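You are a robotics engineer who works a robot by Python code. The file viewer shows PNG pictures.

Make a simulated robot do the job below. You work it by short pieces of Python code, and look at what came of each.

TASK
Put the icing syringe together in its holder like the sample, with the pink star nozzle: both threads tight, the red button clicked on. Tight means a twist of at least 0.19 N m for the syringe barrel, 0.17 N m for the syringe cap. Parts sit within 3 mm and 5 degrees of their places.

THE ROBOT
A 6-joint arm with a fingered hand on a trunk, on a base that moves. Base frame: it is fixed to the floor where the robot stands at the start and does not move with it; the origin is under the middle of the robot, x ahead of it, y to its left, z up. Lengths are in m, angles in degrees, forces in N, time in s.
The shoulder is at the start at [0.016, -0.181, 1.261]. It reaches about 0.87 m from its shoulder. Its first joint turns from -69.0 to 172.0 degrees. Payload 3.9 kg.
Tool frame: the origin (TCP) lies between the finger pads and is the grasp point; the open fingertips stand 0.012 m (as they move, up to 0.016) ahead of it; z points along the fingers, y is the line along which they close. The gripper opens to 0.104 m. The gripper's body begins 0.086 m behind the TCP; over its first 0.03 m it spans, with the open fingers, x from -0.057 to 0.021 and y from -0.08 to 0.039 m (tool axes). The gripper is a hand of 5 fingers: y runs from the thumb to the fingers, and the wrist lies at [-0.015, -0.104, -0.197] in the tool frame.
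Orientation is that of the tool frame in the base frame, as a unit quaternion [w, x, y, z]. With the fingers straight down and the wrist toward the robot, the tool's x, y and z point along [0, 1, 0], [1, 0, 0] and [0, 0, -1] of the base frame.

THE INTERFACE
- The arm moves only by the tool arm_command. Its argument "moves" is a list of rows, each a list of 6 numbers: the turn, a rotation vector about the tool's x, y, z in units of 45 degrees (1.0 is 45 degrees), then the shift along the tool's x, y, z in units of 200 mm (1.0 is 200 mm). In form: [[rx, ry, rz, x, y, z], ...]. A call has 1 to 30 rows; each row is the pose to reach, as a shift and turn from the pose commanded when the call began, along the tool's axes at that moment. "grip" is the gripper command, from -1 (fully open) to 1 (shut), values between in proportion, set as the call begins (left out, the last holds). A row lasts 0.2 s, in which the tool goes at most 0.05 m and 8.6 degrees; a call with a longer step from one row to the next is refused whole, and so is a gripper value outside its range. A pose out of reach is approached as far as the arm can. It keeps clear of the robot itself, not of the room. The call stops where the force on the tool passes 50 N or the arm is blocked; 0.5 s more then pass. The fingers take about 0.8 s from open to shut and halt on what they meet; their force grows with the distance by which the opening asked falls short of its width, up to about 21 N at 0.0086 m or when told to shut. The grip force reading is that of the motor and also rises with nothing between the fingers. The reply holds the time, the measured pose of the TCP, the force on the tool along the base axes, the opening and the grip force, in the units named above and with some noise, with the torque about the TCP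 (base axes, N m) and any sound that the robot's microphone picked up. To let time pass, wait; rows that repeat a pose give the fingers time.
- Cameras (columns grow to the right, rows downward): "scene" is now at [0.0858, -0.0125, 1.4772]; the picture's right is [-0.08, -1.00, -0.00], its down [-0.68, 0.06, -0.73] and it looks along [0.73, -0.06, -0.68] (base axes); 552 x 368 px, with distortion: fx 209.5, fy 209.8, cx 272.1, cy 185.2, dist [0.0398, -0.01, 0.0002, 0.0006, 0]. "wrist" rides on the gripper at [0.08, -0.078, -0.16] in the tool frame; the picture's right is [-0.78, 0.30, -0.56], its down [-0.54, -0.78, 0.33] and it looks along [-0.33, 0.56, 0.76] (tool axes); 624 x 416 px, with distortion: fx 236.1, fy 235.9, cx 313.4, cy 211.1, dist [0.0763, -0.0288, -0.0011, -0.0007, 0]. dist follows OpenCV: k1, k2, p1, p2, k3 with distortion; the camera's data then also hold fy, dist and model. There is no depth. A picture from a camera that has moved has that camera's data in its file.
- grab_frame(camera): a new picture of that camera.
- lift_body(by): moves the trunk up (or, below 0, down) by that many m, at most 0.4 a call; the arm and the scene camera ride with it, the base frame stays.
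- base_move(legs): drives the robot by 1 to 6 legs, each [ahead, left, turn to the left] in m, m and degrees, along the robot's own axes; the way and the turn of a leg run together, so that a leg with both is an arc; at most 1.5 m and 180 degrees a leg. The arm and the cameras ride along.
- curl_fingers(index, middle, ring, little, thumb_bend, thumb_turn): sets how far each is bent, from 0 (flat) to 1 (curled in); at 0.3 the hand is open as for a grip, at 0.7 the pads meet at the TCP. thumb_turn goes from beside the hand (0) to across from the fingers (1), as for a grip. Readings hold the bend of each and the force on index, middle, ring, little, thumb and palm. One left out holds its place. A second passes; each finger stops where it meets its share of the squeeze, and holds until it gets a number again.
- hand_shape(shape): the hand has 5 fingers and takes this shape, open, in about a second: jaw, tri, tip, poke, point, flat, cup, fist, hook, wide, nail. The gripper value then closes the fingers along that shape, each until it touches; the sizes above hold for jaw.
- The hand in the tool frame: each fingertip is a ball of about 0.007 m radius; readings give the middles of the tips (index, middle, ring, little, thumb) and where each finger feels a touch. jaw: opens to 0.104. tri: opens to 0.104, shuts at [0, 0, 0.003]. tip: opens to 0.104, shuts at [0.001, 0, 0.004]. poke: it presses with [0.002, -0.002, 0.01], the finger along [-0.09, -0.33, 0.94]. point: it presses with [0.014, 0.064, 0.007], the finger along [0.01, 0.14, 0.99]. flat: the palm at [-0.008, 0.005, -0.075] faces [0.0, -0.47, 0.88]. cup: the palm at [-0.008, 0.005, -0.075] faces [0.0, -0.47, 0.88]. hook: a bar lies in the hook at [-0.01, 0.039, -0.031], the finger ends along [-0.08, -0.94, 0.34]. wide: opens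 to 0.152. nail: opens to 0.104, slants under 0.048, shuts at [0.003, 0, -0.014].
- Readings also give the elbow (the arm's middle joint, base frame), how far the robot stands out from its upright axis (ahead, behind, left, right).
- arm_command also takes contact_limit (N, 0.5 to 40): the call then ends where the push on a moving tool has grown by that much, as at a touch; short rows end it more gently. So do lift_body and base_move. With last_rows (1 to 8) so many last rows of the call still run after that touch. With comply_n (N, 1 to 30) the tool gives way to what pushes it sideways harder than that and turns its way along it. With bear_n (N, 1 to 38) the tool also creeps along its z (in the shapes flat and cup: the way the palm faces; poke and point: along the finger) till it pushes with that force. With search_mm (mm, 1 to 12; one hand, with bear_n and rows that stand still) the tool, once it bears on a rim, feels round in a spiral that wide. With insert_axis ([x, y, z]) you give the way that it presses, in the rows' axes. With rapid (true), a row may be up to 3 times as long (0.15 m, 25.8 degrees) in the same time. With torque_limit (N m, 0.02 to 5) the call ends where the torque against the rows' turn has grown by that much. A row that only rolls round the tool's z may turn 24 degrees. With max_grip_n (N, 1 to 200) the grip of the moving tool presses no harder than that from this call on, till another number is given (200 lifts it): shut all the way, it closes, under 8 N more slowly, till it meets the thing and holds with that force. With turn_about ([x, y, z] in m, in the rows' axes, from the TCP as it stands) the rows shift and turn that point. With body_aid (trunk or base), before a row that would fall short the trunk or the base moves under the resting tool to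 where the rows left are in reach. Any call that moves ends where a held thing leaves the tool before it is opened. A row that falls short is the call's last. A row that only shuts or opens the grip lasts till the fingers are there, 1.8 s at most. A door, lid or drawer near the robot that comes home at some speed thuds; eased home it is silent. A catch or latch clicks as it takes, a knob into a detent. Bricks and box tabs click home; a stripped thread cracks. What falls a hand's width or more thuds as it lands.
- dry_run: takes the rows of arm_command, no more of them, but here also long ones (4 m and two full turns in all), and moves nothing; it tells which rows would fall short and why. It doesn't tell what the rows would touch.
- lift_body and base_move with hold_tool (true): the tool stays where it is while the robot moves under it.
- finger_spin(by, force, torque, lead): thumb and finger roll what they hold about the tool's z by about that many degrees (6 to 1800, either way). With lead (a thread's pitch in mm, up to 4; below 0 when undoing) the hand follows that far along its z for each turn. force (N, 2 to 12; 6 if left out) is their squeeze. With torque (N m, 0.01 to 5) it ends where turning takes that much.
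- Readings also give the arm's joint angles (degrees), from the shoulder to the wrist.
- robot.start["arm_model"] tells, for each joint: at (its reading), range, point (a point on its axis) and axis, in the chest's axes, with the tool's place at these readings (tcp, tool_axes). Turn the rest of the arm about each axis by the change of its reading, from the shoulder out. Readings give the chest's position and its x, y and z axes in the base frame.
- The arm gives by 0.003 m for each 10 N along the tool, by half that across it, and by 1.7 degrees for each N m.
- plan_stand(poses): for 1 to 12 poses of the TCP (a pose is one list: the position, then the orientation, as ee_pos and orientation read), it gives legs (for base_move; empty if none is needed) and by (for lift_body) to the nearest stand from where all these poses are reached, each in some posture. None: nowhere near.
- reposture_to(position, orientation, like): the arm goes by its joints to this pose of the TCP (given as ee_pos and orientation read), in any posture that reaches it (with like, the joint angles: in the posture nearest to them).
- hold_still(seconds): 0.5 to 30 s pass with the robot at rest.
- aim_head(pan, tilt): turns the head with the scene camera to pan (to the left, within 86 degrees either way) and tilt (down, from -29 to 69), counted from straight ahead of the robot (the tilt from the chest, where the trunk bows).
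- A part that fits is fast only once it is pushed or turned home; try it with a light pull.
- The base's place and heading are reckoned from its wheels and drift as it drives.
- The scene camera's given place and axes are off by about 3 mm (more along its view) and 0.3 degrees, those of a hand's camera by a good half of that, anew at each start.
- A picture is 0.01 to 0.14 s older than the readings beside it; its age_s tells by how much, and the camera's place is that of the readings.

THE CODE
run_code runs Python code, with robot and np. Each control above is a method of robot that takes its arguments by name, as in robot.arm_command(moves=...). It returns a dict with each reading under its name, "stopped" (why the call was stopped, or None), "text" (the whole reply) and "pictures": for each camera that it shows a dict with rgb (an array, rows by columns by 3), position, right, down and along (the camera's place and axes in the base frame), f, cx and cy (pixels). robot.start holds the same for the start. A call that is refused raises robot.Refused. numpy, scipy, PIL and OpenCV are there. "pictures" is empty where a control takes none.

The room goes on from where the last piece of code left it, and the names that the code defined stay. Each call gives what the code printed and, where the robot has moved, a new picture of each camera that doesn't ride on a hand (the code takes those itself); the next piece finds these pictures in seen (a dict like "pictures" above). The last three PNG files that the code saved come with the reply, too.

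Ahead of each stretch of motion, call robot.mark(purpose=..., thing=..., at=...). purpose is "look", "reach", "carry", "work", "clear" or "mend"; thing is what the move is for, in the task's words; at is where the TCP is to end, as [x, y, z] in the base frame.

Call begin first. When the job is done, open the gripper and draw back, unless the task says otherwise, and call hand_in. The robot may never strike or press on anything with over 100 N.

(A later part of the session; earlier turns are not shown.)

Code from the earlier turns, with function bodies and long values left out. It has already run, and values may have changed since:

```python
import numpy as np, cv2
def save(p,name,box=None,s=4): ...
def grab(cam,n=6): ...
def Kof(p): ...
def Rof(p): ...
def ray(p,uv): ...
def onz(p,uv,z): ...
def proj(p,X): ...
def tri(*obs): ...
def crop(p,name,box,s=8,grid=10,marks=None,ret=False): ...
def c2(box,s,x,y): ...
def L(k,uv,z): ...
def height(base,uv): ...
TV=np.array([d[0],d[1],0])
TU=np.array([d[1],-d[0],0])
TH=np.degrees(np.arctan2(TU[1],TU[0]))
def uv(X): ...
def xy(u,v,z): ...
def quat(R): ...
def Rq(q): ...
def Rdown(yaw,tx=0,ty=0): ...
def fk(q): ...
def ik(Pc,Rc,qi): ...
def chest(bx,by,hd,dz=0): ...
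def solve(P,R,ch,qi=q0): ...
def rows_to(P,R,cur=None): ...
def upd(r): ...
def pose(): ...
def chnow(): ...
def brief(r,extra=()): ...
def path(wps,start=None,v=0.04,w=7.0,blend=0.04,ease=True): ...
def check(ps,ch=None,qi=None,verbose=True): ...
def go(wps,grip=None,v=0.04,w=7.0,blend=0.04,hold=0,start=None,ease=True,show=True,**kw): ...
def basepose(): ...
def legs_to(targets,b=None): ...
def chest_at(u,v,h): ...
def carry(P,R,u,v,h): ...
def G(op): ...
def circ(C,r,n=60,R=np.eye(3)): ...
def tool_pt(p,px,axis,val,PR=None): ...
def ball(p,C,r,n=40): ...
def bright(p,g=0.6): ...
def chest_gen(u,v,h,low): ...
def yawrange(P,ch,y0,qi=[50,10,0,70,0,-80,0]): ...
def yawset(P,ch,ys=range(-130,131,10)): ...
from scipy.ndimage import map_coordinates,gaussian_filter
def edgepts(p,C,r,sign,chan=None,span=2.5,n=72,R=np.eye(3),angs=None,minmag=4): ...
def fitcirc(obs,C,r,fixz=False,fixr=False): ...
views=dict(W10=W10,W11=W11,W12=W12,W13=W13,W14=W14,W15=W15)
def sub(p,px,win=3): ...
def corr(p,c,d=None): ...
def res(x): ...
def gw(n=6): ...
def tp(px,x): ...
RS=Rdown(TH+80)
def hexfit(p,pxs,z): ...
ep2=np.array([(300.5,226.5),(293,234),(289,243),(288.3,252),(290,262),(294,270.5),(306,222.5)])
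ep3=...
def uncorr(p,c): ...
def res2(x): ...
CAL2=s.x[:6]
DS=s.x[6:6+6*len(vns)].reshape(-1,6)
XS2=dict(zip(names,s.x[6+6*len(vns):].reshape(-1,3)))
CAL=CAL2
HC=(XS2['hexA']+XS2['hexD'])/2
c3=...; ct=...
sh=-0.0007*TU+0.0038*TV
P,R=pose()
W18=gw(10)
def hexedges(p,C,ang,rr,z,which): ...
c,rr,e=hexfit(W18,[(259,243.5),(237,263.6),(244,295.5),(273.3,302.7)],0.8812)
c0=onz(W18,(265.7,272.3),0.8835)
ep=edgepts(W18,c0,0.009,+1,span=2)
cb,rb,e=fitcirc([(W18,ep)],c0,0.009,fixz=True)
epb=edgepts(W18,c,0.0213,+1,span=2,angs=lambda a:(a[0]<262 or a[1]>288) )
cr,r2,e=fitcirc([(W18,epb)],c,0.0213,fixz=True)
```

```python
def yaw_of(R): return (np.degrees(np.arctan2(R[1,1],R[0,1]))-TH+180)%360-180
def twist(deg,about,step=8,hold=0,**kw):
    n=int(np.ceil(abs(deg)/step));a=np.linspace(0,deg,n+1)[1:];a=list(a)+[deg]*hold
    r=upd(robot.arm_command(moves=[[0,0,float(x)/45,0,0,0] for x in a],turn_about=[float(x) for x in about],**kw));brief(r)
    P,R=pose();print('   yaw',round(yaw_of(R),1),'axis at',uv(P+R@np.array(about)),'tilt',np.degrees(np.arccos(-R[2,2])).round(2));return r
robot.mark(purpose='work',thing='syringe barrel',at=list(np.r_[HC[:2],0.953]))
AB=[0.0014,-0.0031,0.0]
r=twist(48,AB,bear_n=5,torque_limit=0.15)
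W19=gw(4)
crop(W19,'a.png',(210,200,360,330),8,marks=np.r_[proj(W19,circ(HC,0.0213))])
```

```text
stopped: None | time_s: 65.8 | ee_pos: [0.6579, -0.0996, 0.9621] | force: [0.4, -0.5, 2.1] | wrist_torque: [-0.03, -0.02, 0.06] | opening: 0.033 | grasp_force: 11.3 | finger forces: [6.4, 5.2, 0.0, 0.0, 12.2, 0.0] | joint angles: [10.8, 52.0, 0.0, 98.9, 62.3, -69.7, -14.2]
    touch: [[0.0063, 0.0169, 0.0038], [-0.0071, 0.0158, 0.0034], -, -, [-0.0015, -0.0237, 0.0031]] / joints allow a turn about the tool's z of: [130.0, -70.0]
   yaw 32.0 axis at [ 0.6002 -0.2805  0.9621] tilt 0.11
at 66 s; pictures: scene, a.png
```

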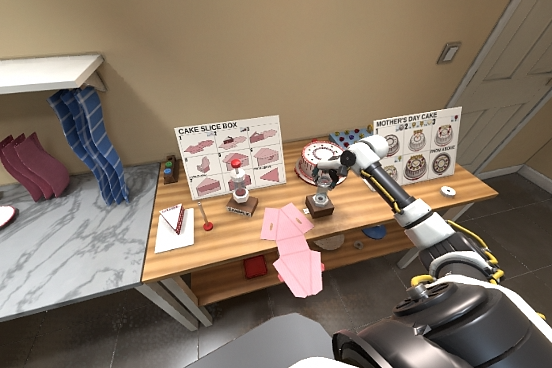

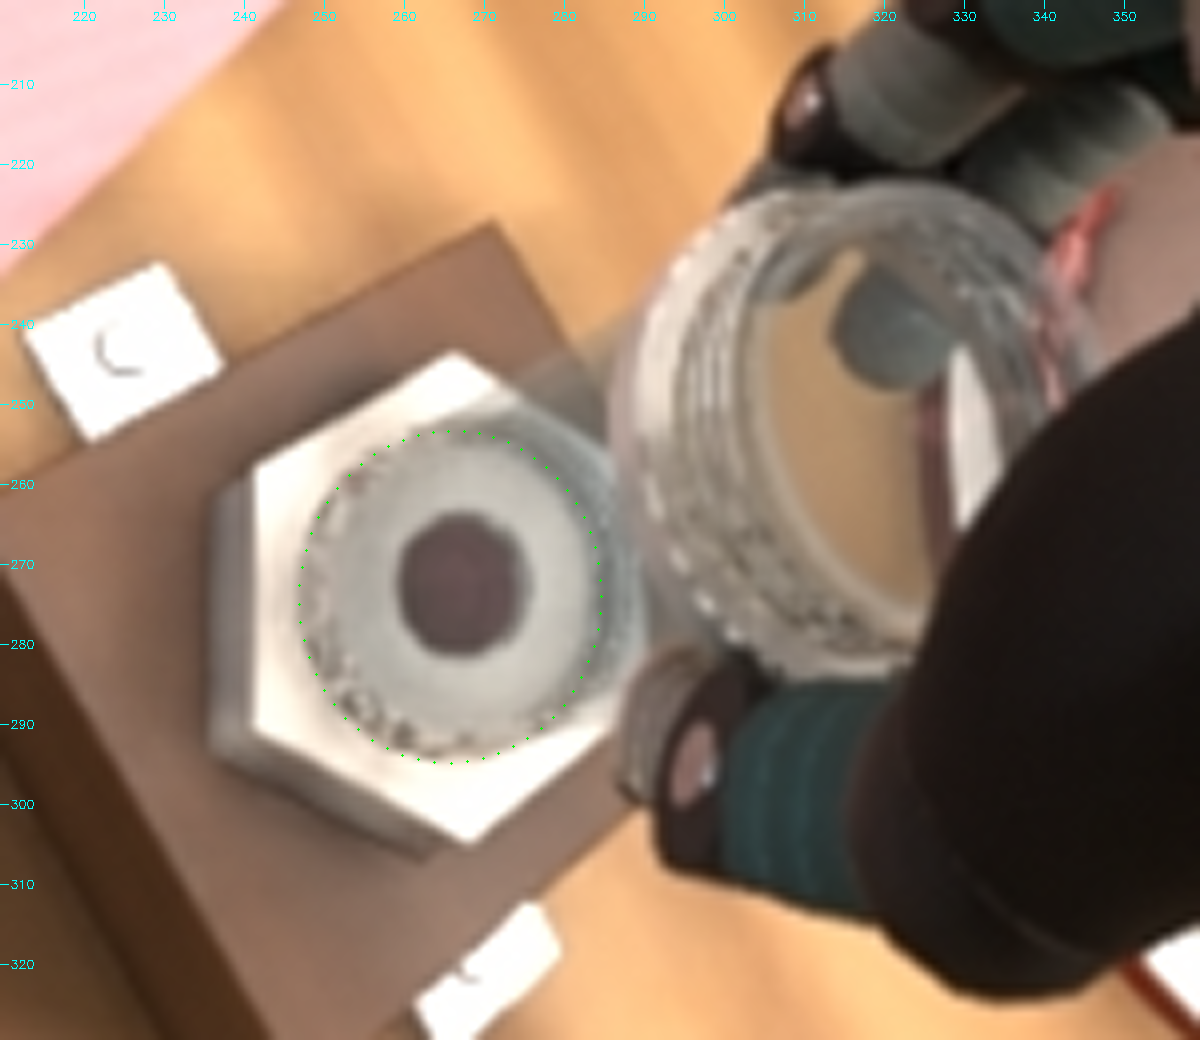

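```python
r=twist(112,AB,bear_n=5,torque_limit=0.15,hold=2)
W20=gw(4)
crop(W20,'a.png',(210,200,360,330),8,marks=np.r_[proj(W20,circ(HC,0.0213))])
```

```text
stopped: None | time_s: 69.5 | ee_pos: [0.6556, -0.1056, 0.9609] | force: [-0.8, -1.0, 5.6] | wrist_torque: [-0.04, 0.01, -0.01] | opening: 0.0337 | grasp_force: 12.0 | finger forces: [7.0, 5.9, 0.0, 0.0, 11.8, 0.1] | joint angles: [27.9, 16.3, 0.0, 85.1, -23.7, -107.5, 75.6]
    mean force: [-1.41, -1.48, 4.5] / touch: [[0.0076, 0.0171, 0.0024], [-0.0067, 0.0169, 0.0041], -, -, [-0.0003, -0.0229, 0.0015]] / joints allow a turn about the tool's z of: [20.0, -180.0]
   yaw -79.9 axis at [ 0.6005 -0.2819  0.9609] tilt 0.11
at 69 s; pictures: scene, a.png
```

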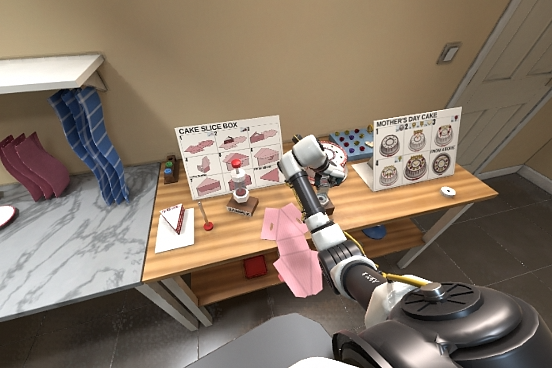

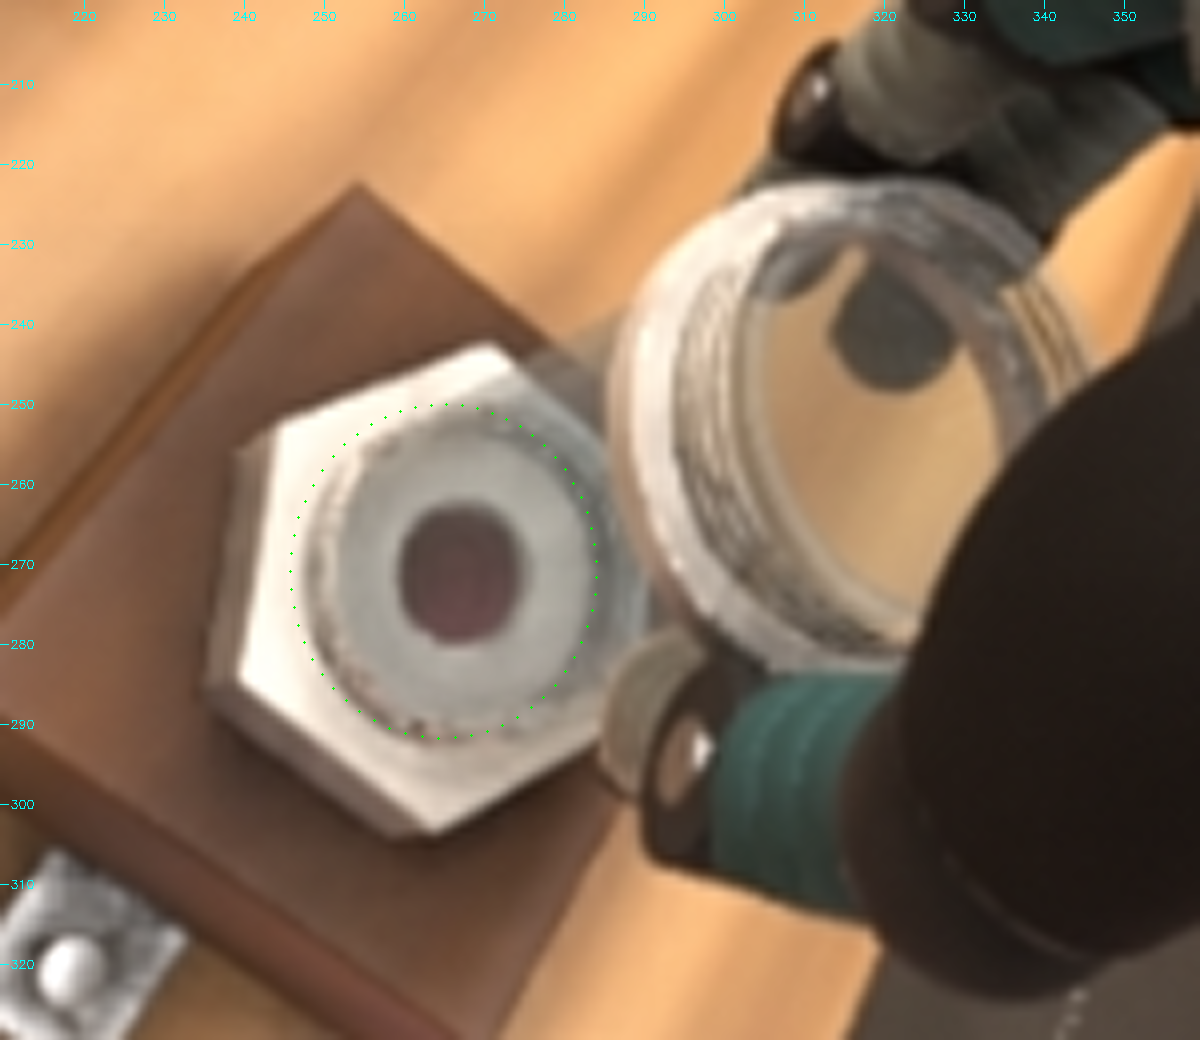

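```python
def rewind(axis_xy,yaw,op,dz=0.0,step=15):
    P,R=pose();y0=yaw_of(R);d=y0-yaw
    sh=R.T@(np.r_[axis_xy[:2],P[2]+dz]-P)/0.2
    n=int(np.ceil(abs(d)/step))+1;sp=np.ones(n);sp[0]=sp[-1]=0.5;a=np.cumsum(sp)/sp.sum()*d
    rows=[[0,0,0]+list(sh*0.5),[0,0,0]+list(sh)]+[[0,0,x/45]+list(sh) for x in a]
    r=upd(robot.arm_command(moves=[[float(x) for x in w] for w in rows],grip=G(op)));brief(r)
    P,R=pose();print('   yaw',round(yaw_of(R),1),uv(P));return r
def close(n):
    r=upd(robot.arm_command(moves=[[0]*6]*1,grip=1.0,max_grip_n=n));brief(r,['fingertips']);return r
AXB=xy(0.6008,-0.2826,0)
r=rewind(AXB,85,0.064,dz=0.0005)
W21=gw(4);P,R=pose()
crop(W21,'a.png',(210,200,360,330),8,marks=np.r_[proj(W21,circ(HC,0.0213)),proj(W21,circ(np.r_[HC[:2],0.9765],0.0243))])
```

```text
stopped: None | time_s: 72.8 | ee_pos: [0.6574, -0.1028, 0.9577] | force: [0.3, -0.6, -0.3] | wrist_torque: [0.02, -0.02, -0.02] | opening: 0.0651 | grasp_force: 0.0 | finger forces: [0.1, 0.0, 0.0, 0.0, 0.1, 0.1] | joint angles: [36.0, 41.9, 0.0, 69.3, 73.5, -104.4, -77.0]
    joints allow a turn about the tool's z of: [180.0, -10.0]
   yaw 85.1 [ 0.6022 -0.283   0.9577]
at 73 s; pictures: scene, a.png
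```

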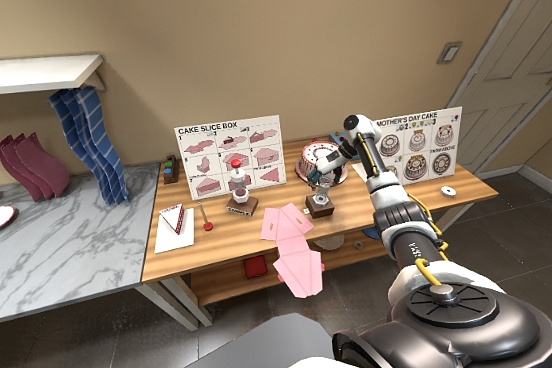

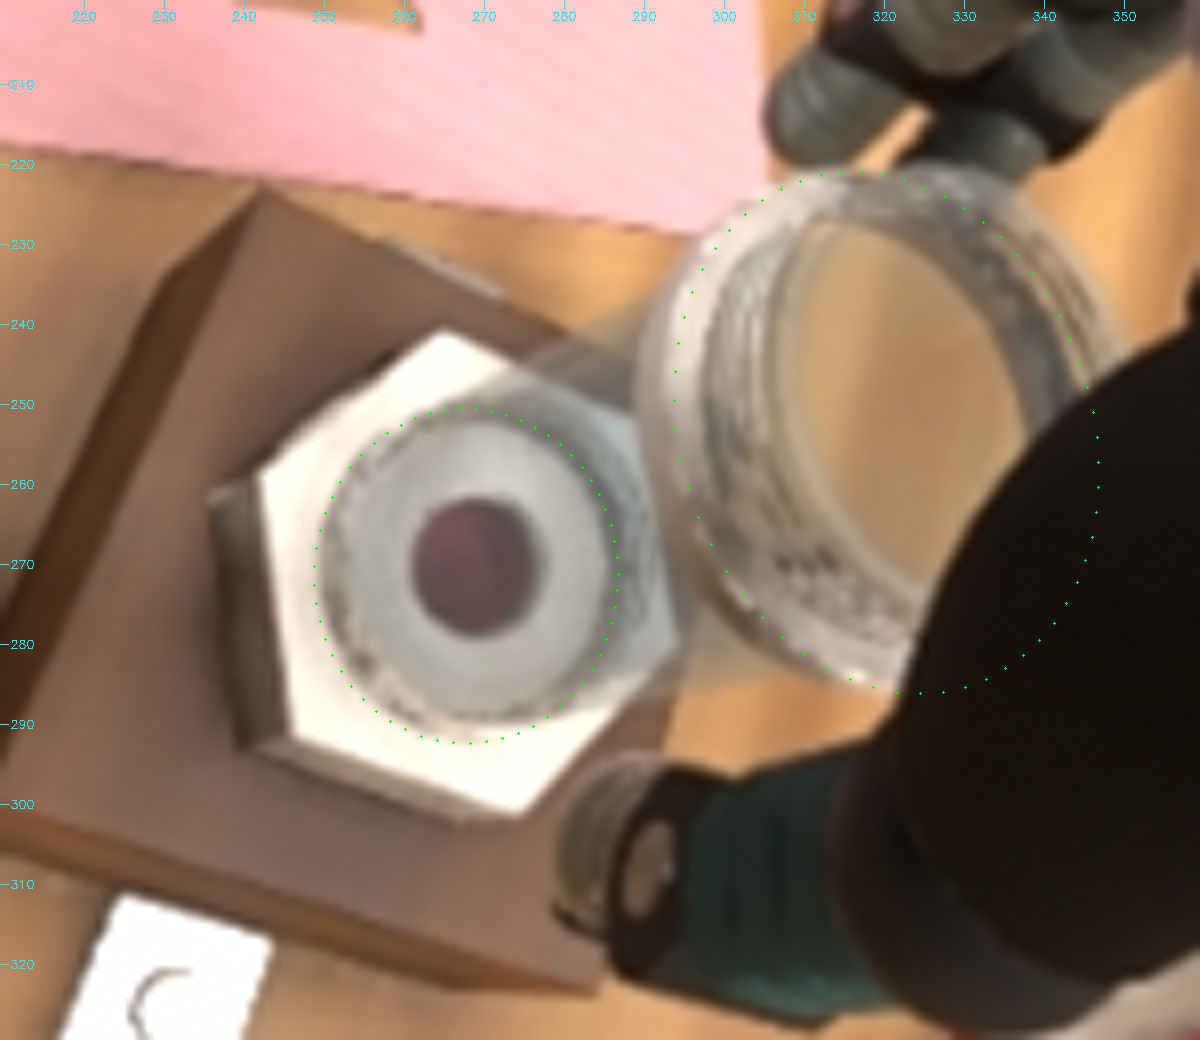

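```python
r=close(8)
AB=[0.001,-0.0005,0.0]
P,R=pose();AB=list(R.T@(np.r_[AXB[:2],P[2]]-P));print(AB)
r=twist(165,AB,step=7,bear_n=3,torque_limit=0.13,hold=2)
W22=gw(4)
crop(W22,'a.png',(210,200,360,330),8,marks=np.r_[proj(W22,circ(HC,0.0213)),proj(W22,circ(np.r_[HC[:2],0.9745],0.0243))])
```

```text
stopped: None | time_s: 75.0 | ee_pos: [0.6575, -0.1024, 0.9575] | force: [-0.6, -0.5, 1.0] | wrist_torque: [0.01, 0.01, -0.02] | opening: 0.0344 | grasp_force: 8.2 | finger forces: [4.2, 4.1, 0.0, 0.0, 7.6, 0.0] | joint angles: [36.0, 41.8, 0.0, 69.3, 73.3, -104.4, -76.9] | fingertips: [[0.0093, 0.0233, 0.0046], [-0.009, 0.0229, 0.0036], [-0.0246, -0.0074, -0.0612], [-0.0362, -0.0074, -0.0668], [0.0004, -0.0284, 0.0036]]
    mean force: [-0.06, 0.22, -0.04] / touch: [[0.0067, 0.0182, 0.0038], [-0.0051, 0.0176, 0.0033], -, -, [-0.0007, -0.0222, 0.0025]] / joints allow a turn about the tool's z of: [180.0, -10.0]
[np.float64(0.0016232156705385694), np.float64(-0.00012159318910841178), np.float64(3.206684902786275e-06)]
stopped: None | time_s: 80.3 | ee_pos: [0.6543, -0.1039, 0.956] | force: [2.0, -1.1, 3.8] | wrist_torque: [-0.04, 0.01, 0.04] | opening: 0.0342 | grasp_force: 7.9 | finger forces: [5.5, 4.3, 0.0, 0.0, 7.2, 0.0] | joint angles: [27.5, 15.8, 0.0, 85.1, -24.3, -107.3, 76.0]
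    mean force: [0.66, -2.05, 3.56] / touch: [[0.0076, 0.017, 0.004], [-0.0062, 0.0186, 0.0043], -, -, [-0.0005, -0.022, 0.0028]] / joints allow a turn about the tool's z of: [20.0, -180.0]
   yaw -80.0 axis at [ 0.6005 -0.2828  0.956 ] tilt 0.16
at 80 s; pictures: scene, a.png
```

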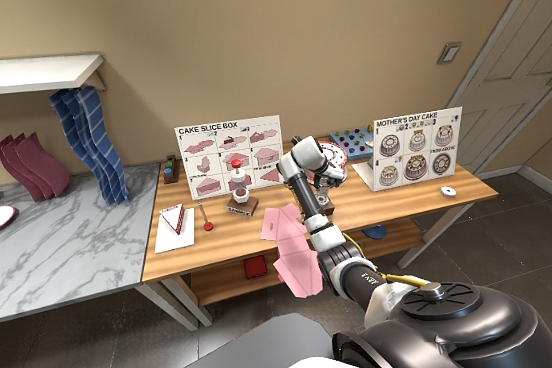

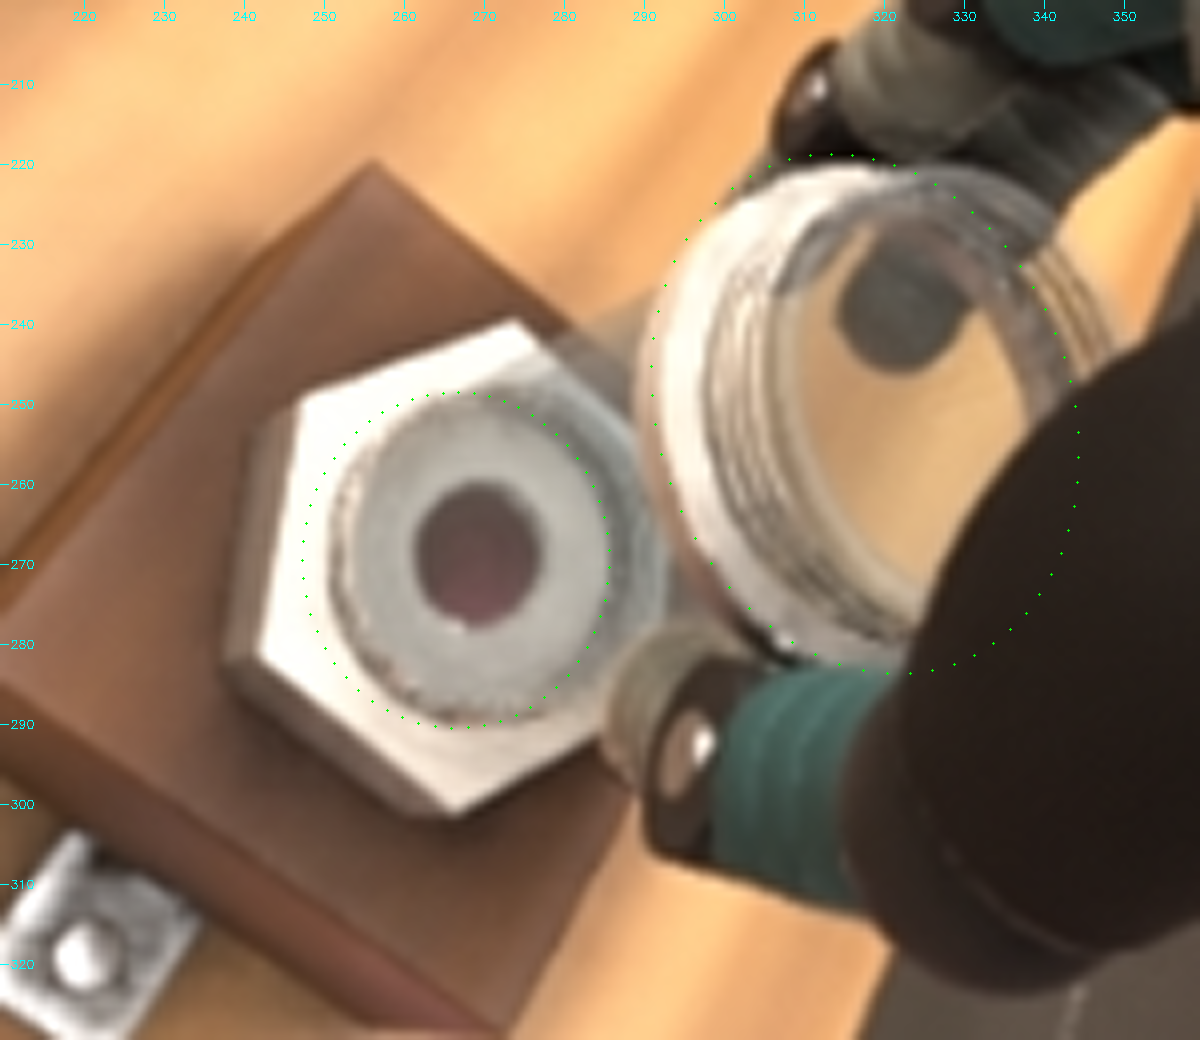

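```python
AXB=xy(0.6006,-0.2838,0)
r=rewind(AXB,85,0.062,dz=0.003)
r=close(8)
P,R=pose();AB=list(R.T@(np.r_[AXB[:2],P[2]]-P))
r=twist(165,AB,step=7,bear_n=3,torque_limit=0.13,hold=2)
W23=gw(4)
crop(W23,'a.png',(210,200,360,330),8,marks=np.r_[proj(W23,circ(HC,0.0213)),proj(W23,circ(np.r_[HC[:2],0.973],0.0243))])
```

```text
stopped: None | time_s: 84.0 | ee_pos: [0.6545, -0.1032, 0.9585] | force: [0.7, 0.1, 0.4] | wrist_torque: [-0.03, -0.03, 0.02] | opening: 0.0626 | grasp_force: 0.0 | finger forces: [0.0, 0.0, 0.0, 0.0, 0.0, 0.0] | joint angles: [35.5, 42.2, 0.0, 69.7, 73.9, -104.3, -77.0]
    joints allow a turn about the tool's z of: [180.0, -10.0]
   yaw 85.3 [ 0.5993 -0.2825  0.9585]
stopped: None | time_s: 86.0 | ee_pos: [0.6554, -0.1027, 0.9567] | force: [0.4, 0.2, -0.1] | wrist_torque: [-0.03, -0.01, 0.02] | opening: 0.0356 | grasp_force: 6.5 | finger forces: [2.6, 3.0, 0.0, 0.1, 5.3, 0.1] | joint angles: [35.7, 42.1, 0.0, 69.5, 73.8, -104.2, -77.1] | fingertips: [[0.0082, 0.024, 0.0039], [-0.0088, 0.0228, 0.0038], [-0.0243, -0.007, -0.0603], [-0.0361, -0.0079, -0.0662], [-0.0006, -0.0277, 0.0026]]
    mean force: [0.07, 0.2, 0.32] / touch: [[0.0064, 0.0193, 0.0044], [-0.0071, 0.0178, 0.0039], -, -, [0.0006, -0.0216, 0.0027]] / joints allow a turn about the tool's z of: [180.0, -10.0]
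stopped: None | time_s: 91.4 | ee_pos: [0.6559, -0.1056, 0.9562] | force: [-0.7, 1.3, 3.4] | wrist_torque: [0.09, 0.03, 0.07] | opening: 0.0359 | grasp_force: 8.3 | finger forces: [3.5, 3.5, 0.1, 0.0, 9.0, 0.0] | joint angles: [27.6, 16.2, 0.0, 84.5, -23.8, -106.8, 76.1]
    mean force: [-1.19, 1.19, 3.39] / touch: [[0.0078, 0.0184, 0.0042], [-0.0069, 0.018, 0.0029], -, -, [0.0004, -0.0217, 0.0028]] / joints allow a turn about the tool's z of: [20.0, -180.0]
   yaw -79.9 axis at [ 0.5994 -0.2839  0.9562] tilt 0.16
at 91 s; pictures: scene, a.png
```

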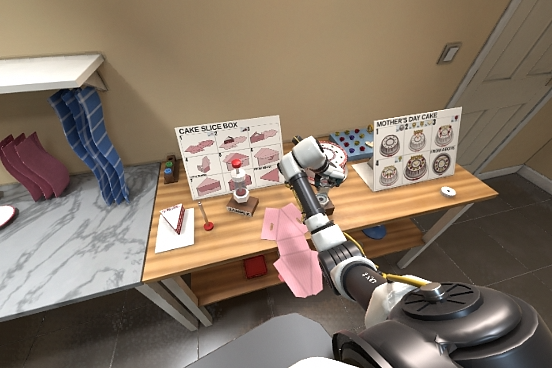

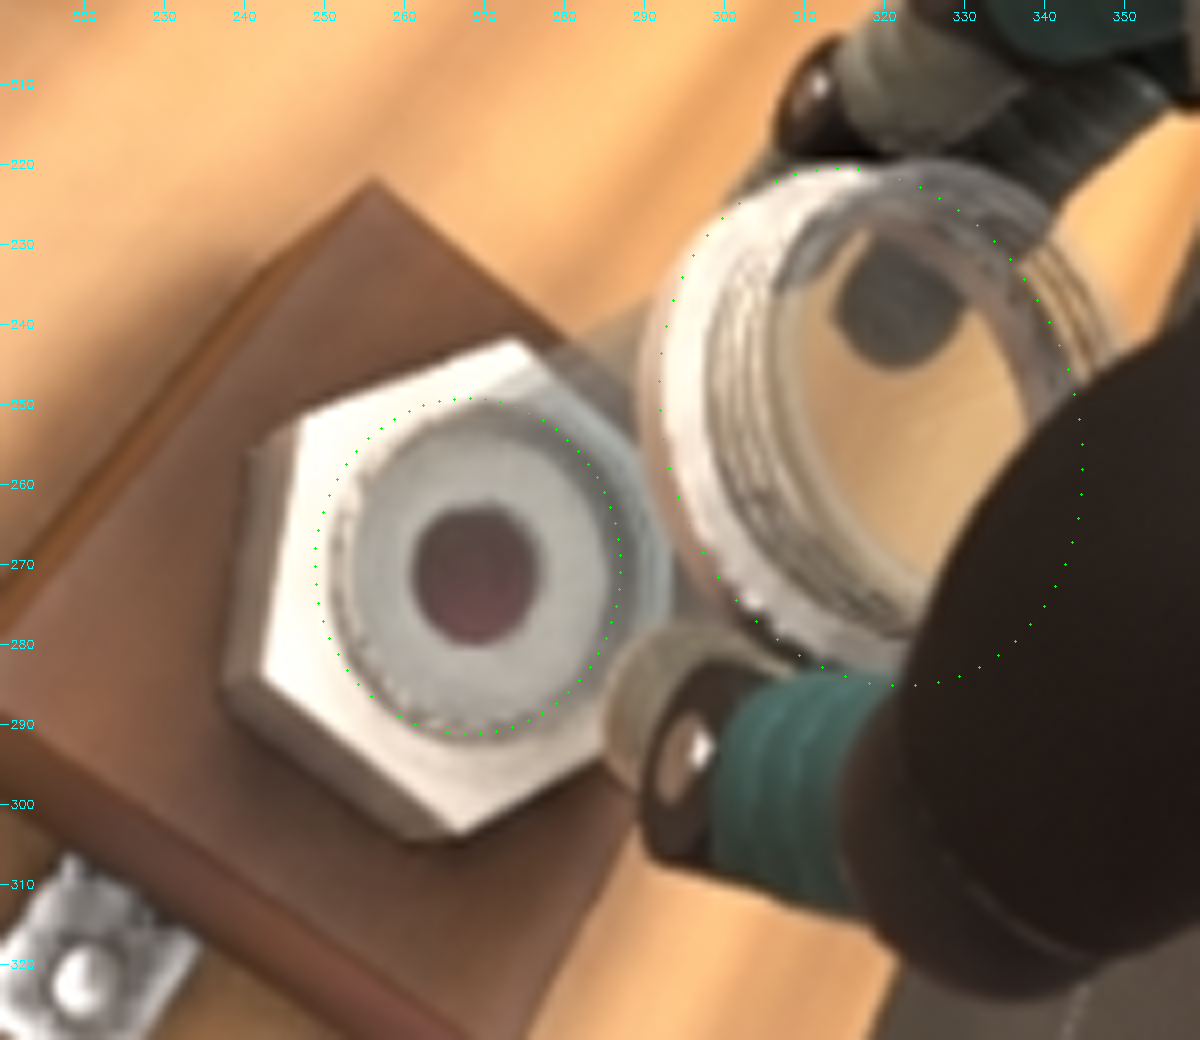

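```python
r=upd(robot.arm_command(moves=[[0,0,0,0,0,-d/0.2] for d in (0.002,0.004,0.006,0.007,0.007,0.007)]));brief(r)
W24=gw(6)
crop(W24,'a.png',(210,200,360,330),8,marks=np.r_[proj(W24,circ(HC,0.0213))])
```

```text
stopped: None | time_s: 92.8 | ee_pos: [0.657, -0.1061, 0.9609] | force: [-0.5, -0.9, -1.6] | wrist_torque: [0.02, 0.01, 0.03] | opening: 0.0361 | grasp_force: 8.1 | finger forces: [3.7, 3.7, 0.1, 0.0, 7.7, 0.0] | joint angles: [28.1, 16.2, 0.0, 84.9, -23.7, -107.7, 75.3]
    mean force: [-0.35, 0.28, -1.61] / touch: [[0.0079, 0.0181, 0.0042], [-0.0069, 0.0185, 0.0048], -, -, [0.001, -0.0218, 0.0027]] / joints allow a turn about the tool's z of: [20.0, -180.0]
at 93 s; pictures: scene, a.png
```

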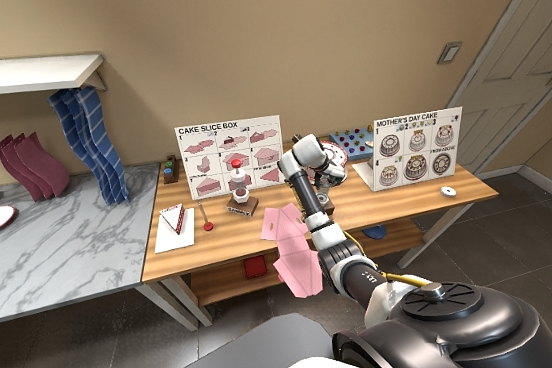

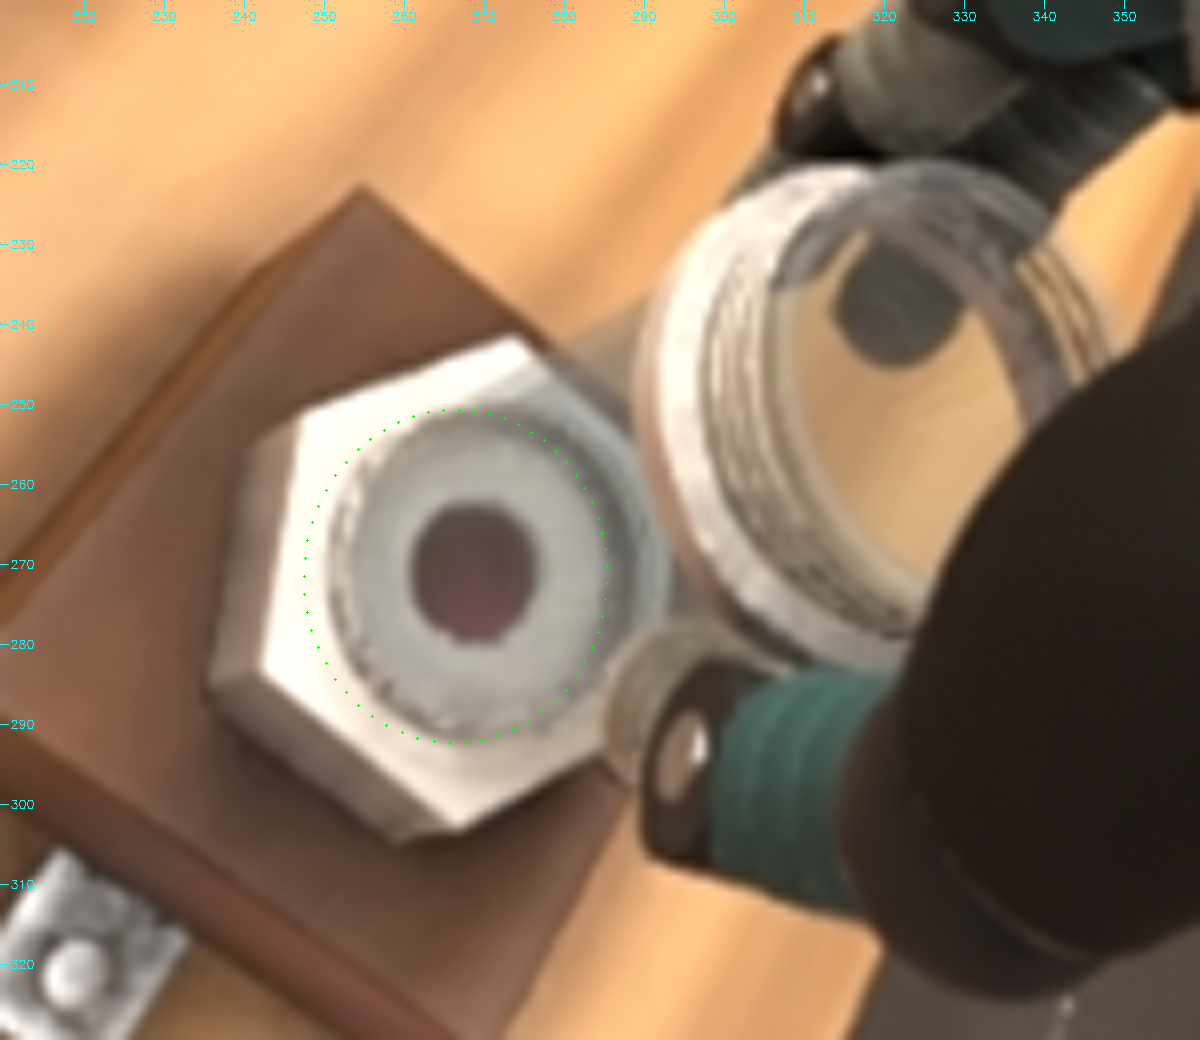

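```python
r=upd(robot.arm_command(moves=[[0,0,0,0,0,d/0.2] for d in (0.003,0.006,0.007,0.007)]));brief(r)
AXB=xy(0.6004,-0.2834,0)
r=rewind(AXB,85,0.062,dz=0.002)
r=close(8)
P,R=pose();AB=list(R.T@(np.r_[AXB[:2],P[2]]-P))
r=twist(165,AB,step=6,bear_n=3,torque_limit=0.13,hold=2)
W25=gw(4)
crop(W25,'a.png',(210,200,360,330),8,marks=np.r_[proj(W25,circ(HC,0.0213))])
```

```text
stopped: None | time_s: 93.7 | ee_pos: [0.656, -0.1054, 0.9567] | force: [-0.6, -0.2, 1.9] | wrist_torque: [0.01, -0.04, 0.03] | opening: 0.0361 | grasp_force: 8.1 | finger forces: [3.7, 3.7, 0.0, 0.1, 8.2, 0.0] | joint angles: [27.7, 16.1, 0.0, 84.5, -23.8, -106.9, 75.8]
    touch: [[0.0082, 0.0174, 0.0036], [-0.0068, 0.0182, 0.004], -, -, [0.0012, -0.0215, 0.0026]] / joints allow a turn about the tool's z of: [20.0, -180.0]
stopped: None | time_s: 97.0 | ee_pos: [0.6567, -0.1044, 0.9556] | force: [-0.5, -0.5, -0.1] | wrist_torque: [-0.03, 0.04, 0.01] | opening: 0.0617 | grasp_force: 0.2 | finger forces: [0.1, 0.0, 0.0, 0.0, 0.0, 0.0] | joint angles: [36.2, 41.9, 0.0, 68.4, 73.5, -104.4, -78.0]
    joints allow a turn about the tool's z of: [180.0, -10.0]
   yaw 85.5 [ 0.6011 -0.2843  0.9556]
stopped: None | time_s: 99.0 | ee_pos: [0.6568, -0.1043, 0.9554] | force: [-0.5, 0.8, -0.4] | wrist_torque: [0.05, 0.02, 0.01] | opening: 0.0344 | grasp_force: 8.4 | finger forces: [4.7, 3.5, 0.0, 0.0, 7.6, 0.0] | joint angles: [36.2, 41.9, 0.0, 68.3, 73.4, -104.3, -77.8] | fingertips: [[0.0088, 0.0234, 0.0038], [-0.0089, 0.0229, 0.004], [-0.0241, -0.0077, -0.0593], [-0.0369, -0.009, -0.0656], [-0.0001, -0.0263, 0.0035]]
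    mean force: [-0.27, 0.1, 0.15] / touch: [[0.0068, 0.0196, 0.0039], [-0.0074, 0.0182, 0.0034], -, -, [0.0004, -0.0208, 0.0018]] / joints allow a turn about the tool's z of: [180.0, -10.0]
stopped: None | time_s: 105.1 | ee_pos: [0.6545, -0.1043, 0.9536] | force: [0.8, -1.4, 2.4] | wrist_torque: [-0.01, 0.05, 0.03] | opening: 0.0343 | grasp_force: 7.9 | finger forces: [5.7, 3.9, 0.1, 0.0, 8.0, 0.0] | joint angles: [27.5, 15.7, 0.0, 84.5, -24.3, -106.8, 76.1]
    mean force: [-0.23, -1.1, 3.13] / touch: [[0.0071, 0.0198, 0.0034], [-0.0064, 0.0181, 0.0039], -, -, [-0.0001, -0.0211, 0.0037]] / joints allow a turn about the tool's z of: [20.0, -180.0]
   yaw -79.9 axis at [ 0.6    -0.2842  0.9536] tilt 0.23
at 105 s; pictures: scene, a.png
```

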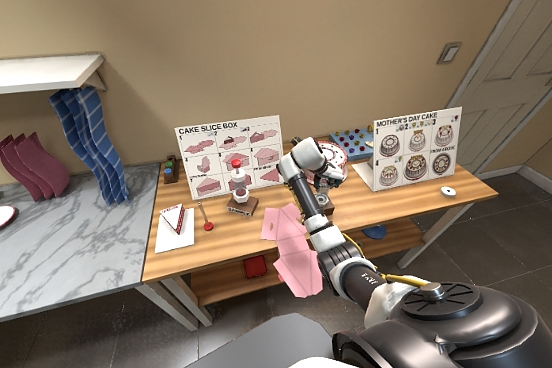

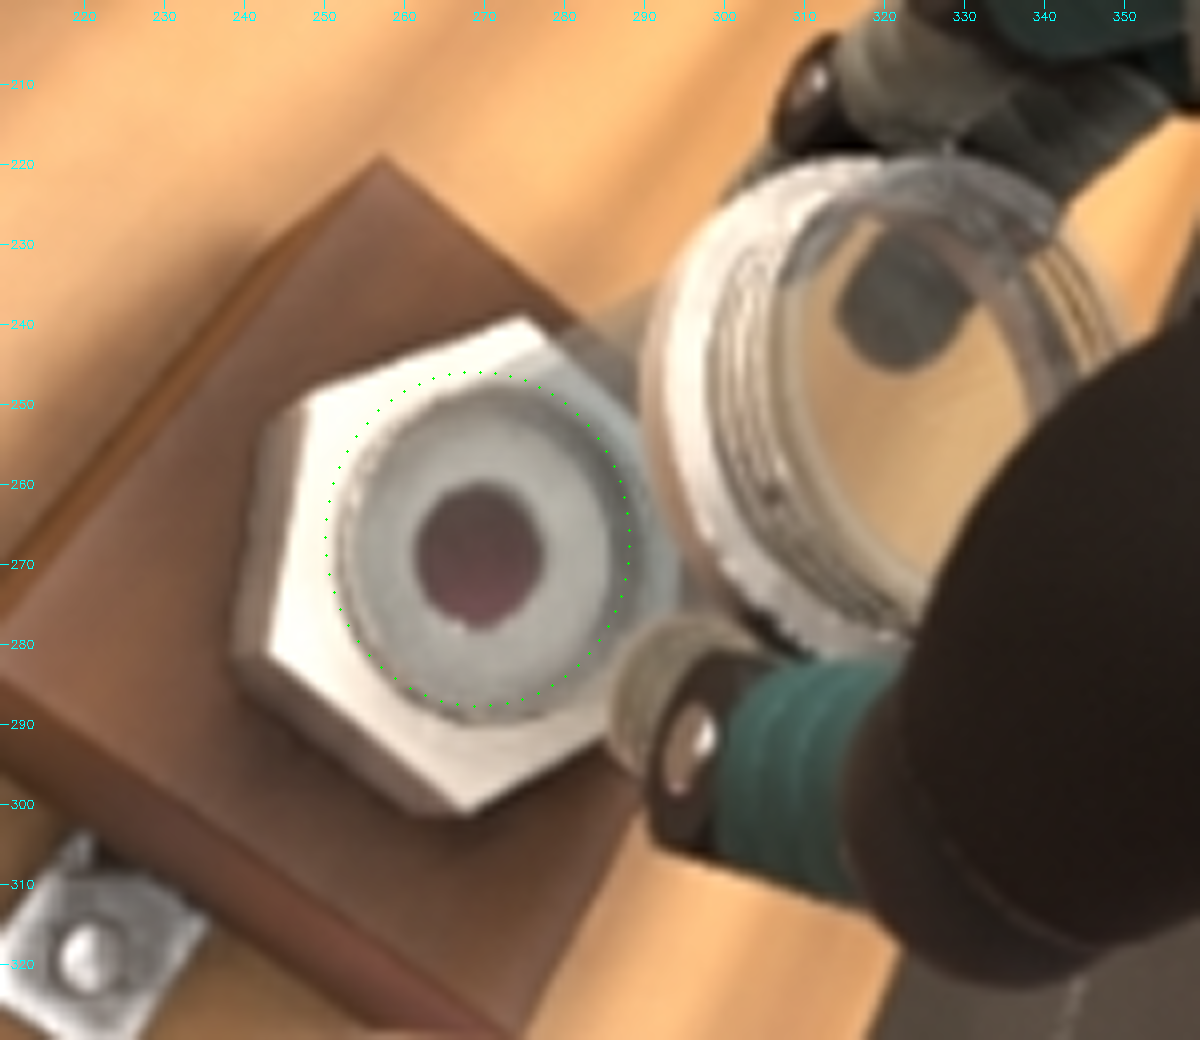

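```python
for i in range(2):
    r=rewind(AXB,85,0.062,dz=0.0025)
    r=close(8)
    P,R=pose();AB=list(R.T@(np.r_[AXB[:2],P[2]]-P))
    r=twist(165,AB,step=6,bear_n=3,torque_limit=0.13,hold=2)
    if r['stopped'] or abs(r['wrist_torque'][2])>0.1: break
W26=gw(4)
crop(W26,'a.png',(210,200,360,330),8,marks=np.r_[proj(W26,circ(HC,0.0213))])
```

```text
stopped: None | time_s: 108.4 | ee_pos: [0.6566, -0.1026, 0.9542] | force: [0.7, -0.1, 0.0] | wrist_torque: [0.02, 0.0, 0.01] | opening: 0.063 | grasp_force: 0.0 | finger forces: [0.0, 0.0, 0.0, 0.1, 0.0, 0.0] | joint angles: [35.6, 41.8, 0.0, 69.2, 73.6, -103.9, -77.3]
    joints allow a turn about the tool's z of: [180.0, -10.0]
   yaw 85.2 [ 0.6015 -0.2826  0.9542]
stopped: None | time_s: 110.4 | ee_pos: [0.6569, -0.1026, 0.9541] | force: [0.8, -0.4, -0.7] | wrist_torque: [-0.02, 0.0, 0.03] | opening: 0.0346 | grasp_force: 6.0 | finger forces: [3.1, 2.8, 0.0, 0.0, 5.6, 0.0] | joint angles: [35.6, 41.8, 0.0, 69.2, 73.4, -103.9, -77.1] | fingertips: [[0.0093, 0.0229, 0.0047], [-0.0089, 0.0234, 0.0038], [-0.0251, -0.0067, -0.0599], [-0.0352, -0.0084, -0.0657], [-0.0001, -0.0281, 0.0025]]
    mean force: [-0.28, -0.06, 0.24] / touch: [[0.0067, 0.0176, 0.0042], [-0.0071, 0.0176, 0.0039], -, -, [-0.0006, -0.0223, 0.0029]] / joints allow a turn about the tool's z of: [180.0, -10.0]
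stopped: None | time_s: 116.8 | ee_pos: [0.6533, -0.1058, 0.95] | force: [0.9, 0.0, 1.3] | wrist_torque: [0.02, -0.01, 0.02] | opening: 0.0352 | grasp_force: 8.4 | finger forces: [4.7, 3.7, 0.0, 0.0, 7.3, 0.1] | joint angles: [27.2, 15.9, 0.0, 84.7, -23.9, -106.7, 76.3]
    mean force: [0.96, 0.54, 2.72] / touch: [[0.0071, 0.0177, 0.004], [-0.0065, 0.0177, 0.0038], -, -, [0.0001, -0.0214, 0.0032]] / joints allow a turn about the tool's z of: [20.0, -180.0]
   yaw -79.9 axis at [ 0.5986 -0.2836  0.95  ] tilt 0.16
stopped: None | time_s: 120.1 | ee_pos: [0.6557, -0.1023, 0.9531] | force: [0.3, -0.5, -0.5] | wrist_torque: [0.01, 0.02, -0.01] | opening: 0.0619 | grasp_force: 0.1 | finger forces: [0.1, 0.0, 0.0, 0.0, 0.1, 0.0] | joint angles: [35.8, 41.6, 0.0, 68.7, 73.0, -104.1, -77.7]
    joints allow a turn about the tool's z of: [180.0, -10.0]
   yaw 85.2 [ 0.6007 -0.282   0.9531]
stopped: None | time_s: 121.6 | ee_pos: [0.6558, -0.1025, 0.9529] | force: [-0.3, -0.6, 0.6] | wrist_torque: [0.01, 0.01, 0.03] | opening: 0.0356 | grasp_force: 5.6 | finger forces: [2.3, 1.8, 0.0, 0.1, 4.3, 0.1] | joint angles: [35.9, 41.5, 0.0, 68.7, 72.8, -104.1, -77.6] | fingertips: [[0.0093, 0.0241, 0.0045], [-0.0091, 0.0227, 0.0037], [-0.0256, -0.0068, -0.0577], [-0.0363, -0.0083, -0.0636], [-0.0002, -0.0278, 0.0032]]
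    mean force: [0.09, 0.11, 0.2] / touch: [[0.0079, 0.0188, 0.0049], [-0.0072, 0.0178, 0.0031], -, -, [0.0019, -0.0222, 0.0032]] / joints allow a turn about the tool's z of: [180.0, -10.0]
stopped: None | time_s: 127.8 | ee_pos: [0.6549, -0.1054, 0.9507] | force: [-2.7, 0.3, 3.1] | wrist_torque: [0.06, 0.02, 0.06] | opening: 0.0368 | grasp_force: 8.1 | finger forces: [3.7, 3.4, 0.0, 0.0, 7.8, 0.0] | joint angles: [27.5, 15.8, 0.0, 83.7, -24.1, -106.4, 76.6]
    mean force: [-2.1, -0.23, 3.76] / touch: [[0.008, 0.0175, 0.0043], [-0.0075, 0.0182, 0.004], -, -, [0.0003, -0.0221, 0.0017]] / joints allow a turn about the tool's z of: [20.0, -180.0]
   yaw -80.4 axis at [ 0.5992 -0.2836  0.9507] tilt 0.11
at 128 s; pictures: scene, a.png
```

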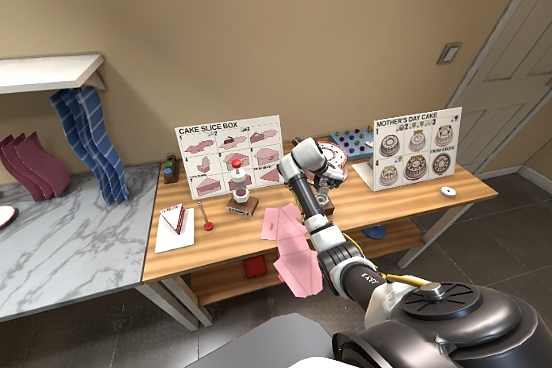

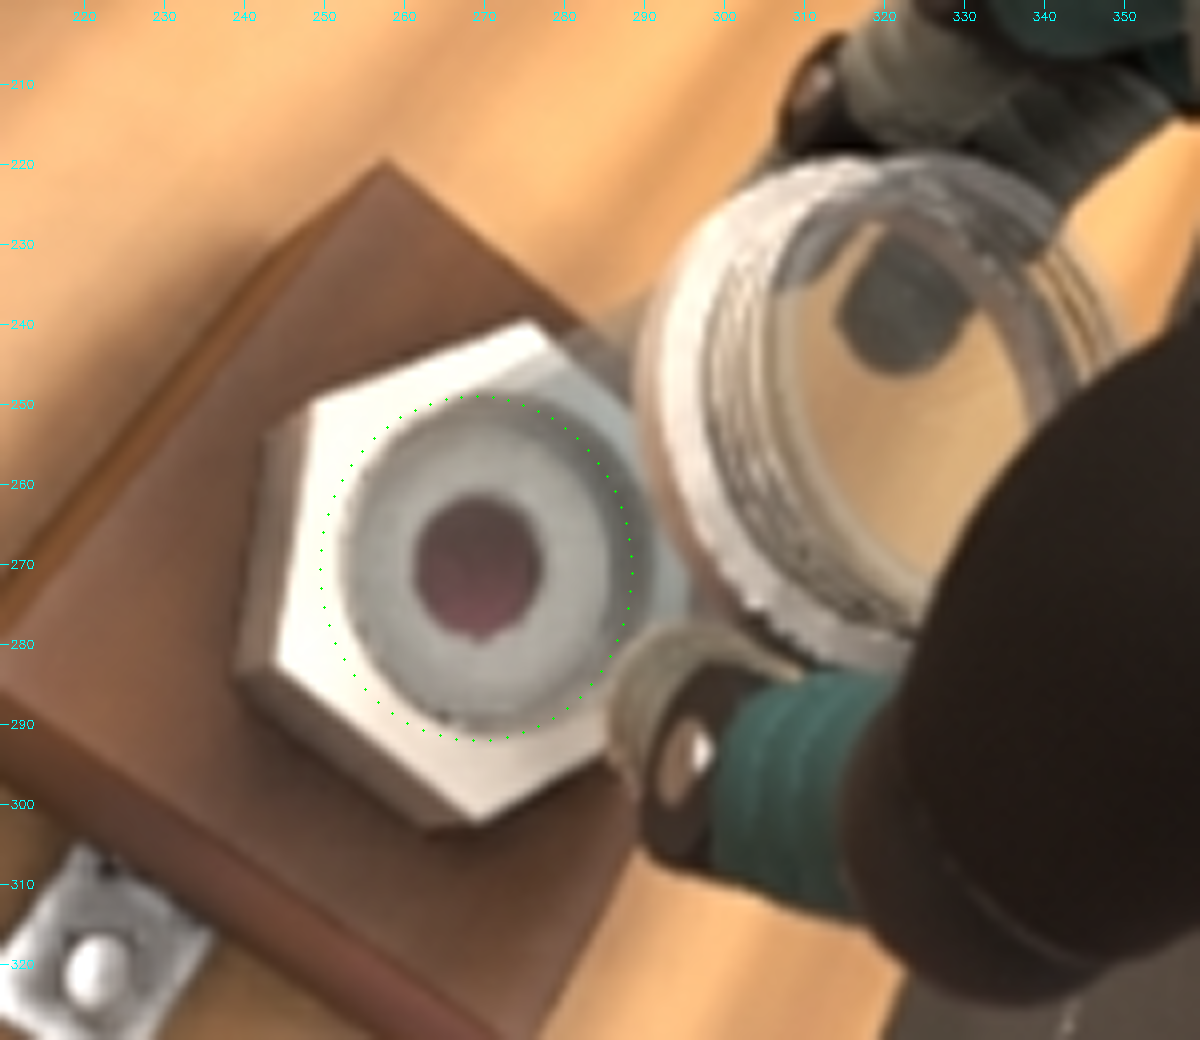

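```python
r=rewind(AXB,85,0.062,dz=0.0025)
r=close(8)
P,R=pose();AB=list(R.T@(np.r_[AXB[:2],P[2]]-P))
r=twist(165,AB,step=6,bear_n=3,torque_limit=0.13,hold=2)
W27=gw(4)
crop(W27,'a.png',(210,200,360,330),8,marks=np.r_[proj(W27,circ(HC,0.0213))])
```

```text
stopped: None | time_s: 131.3 | ee_pos: [0.657, -0.103, 0.9508] | force: [0.1, 0.7, 0.1] | wrist_torque: [0.01, -0.01, -0.01] | opening: 0.0605 | grasp_force: 0.1 | finger forces: [0.0, 0.0, 0.0, 0.1, 0.1, 0.0] | joint angles: [36.3, 41.4, 0.0, 67.7, 72.6, -104.0, -78.6]
    joints allow a turn about the tool's z of: [190.0, -10.0]
   yaw 85.4 [ 0.6018 -0.2831  0.9508]
stopped: None | time_s: 132.9 | ee_pos: [0.657, -0.1031, 0.9506] | force: [-0.8, 0.9, 0.7] | wrist_torque: [0.03, 0.02, -0.01] | opening: 0.0358 | grasp_force: 4.9 | finger forces: [1.7, 1.3, 0.0, 0.0, 2.5, 0.0] | joint angles: [36.3, 41.3, 0.0, 67.7, 72.5, -104.0, -78.4] | fingertips: [[0.0096, 0.0248, 0.0041], [-0.0089, 0.0233, 0.004], [-0.0249, -0.007, -0.0557], [-0.0361, -0.0081, -0.0627], [-0.0001, -0.0284, 0.0025]]
    mean force: [0.01, -0.06, 0.13] / touch: [[0.008, 0.019, 0.0047], [-0.0074, 0.0171, 0.0041], -, -, [-0.0004, -0.0207, 0.0026]] / joints allow a turn about the tool's z of: [190.0, -10.0]
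stopped: stopped in row 18: the torque grew by the amount asked; the commanded pose is now the measured one | time_s: 137.0 | ee_pos: [0.6565, -0.1049, 0.9492] | force: [0.5, -1.5, 1.1] | wrist_torque: [-0.01, -0.02, 0.1] | opening: 0.0335 | grasp_force: 7.9 | finger forces: [4.5, 3.4, 0.0, 0.0, 8.3, 0.1] | joint angles: [8.2, 38.6, 0.0, 105.6, 21.2, -78.3, 32.1]
    touch: [[0.0091, 0.0192, 0.0038], [-0.0072, 0.0169, 0.0035], -, -, [-0.0002, -0.0205, 0.0031]] / joints allow a turn about the tool's z of: [90.0, -110.0] / stopped in row 18: the torque grew by the amount asked; the commanded pose is now the measured one
   yaw -12.1 axis at [ 0.6007 -0.2834  0.9492] tilt 0.23
at 137 s; pictures: scene, a.png
```

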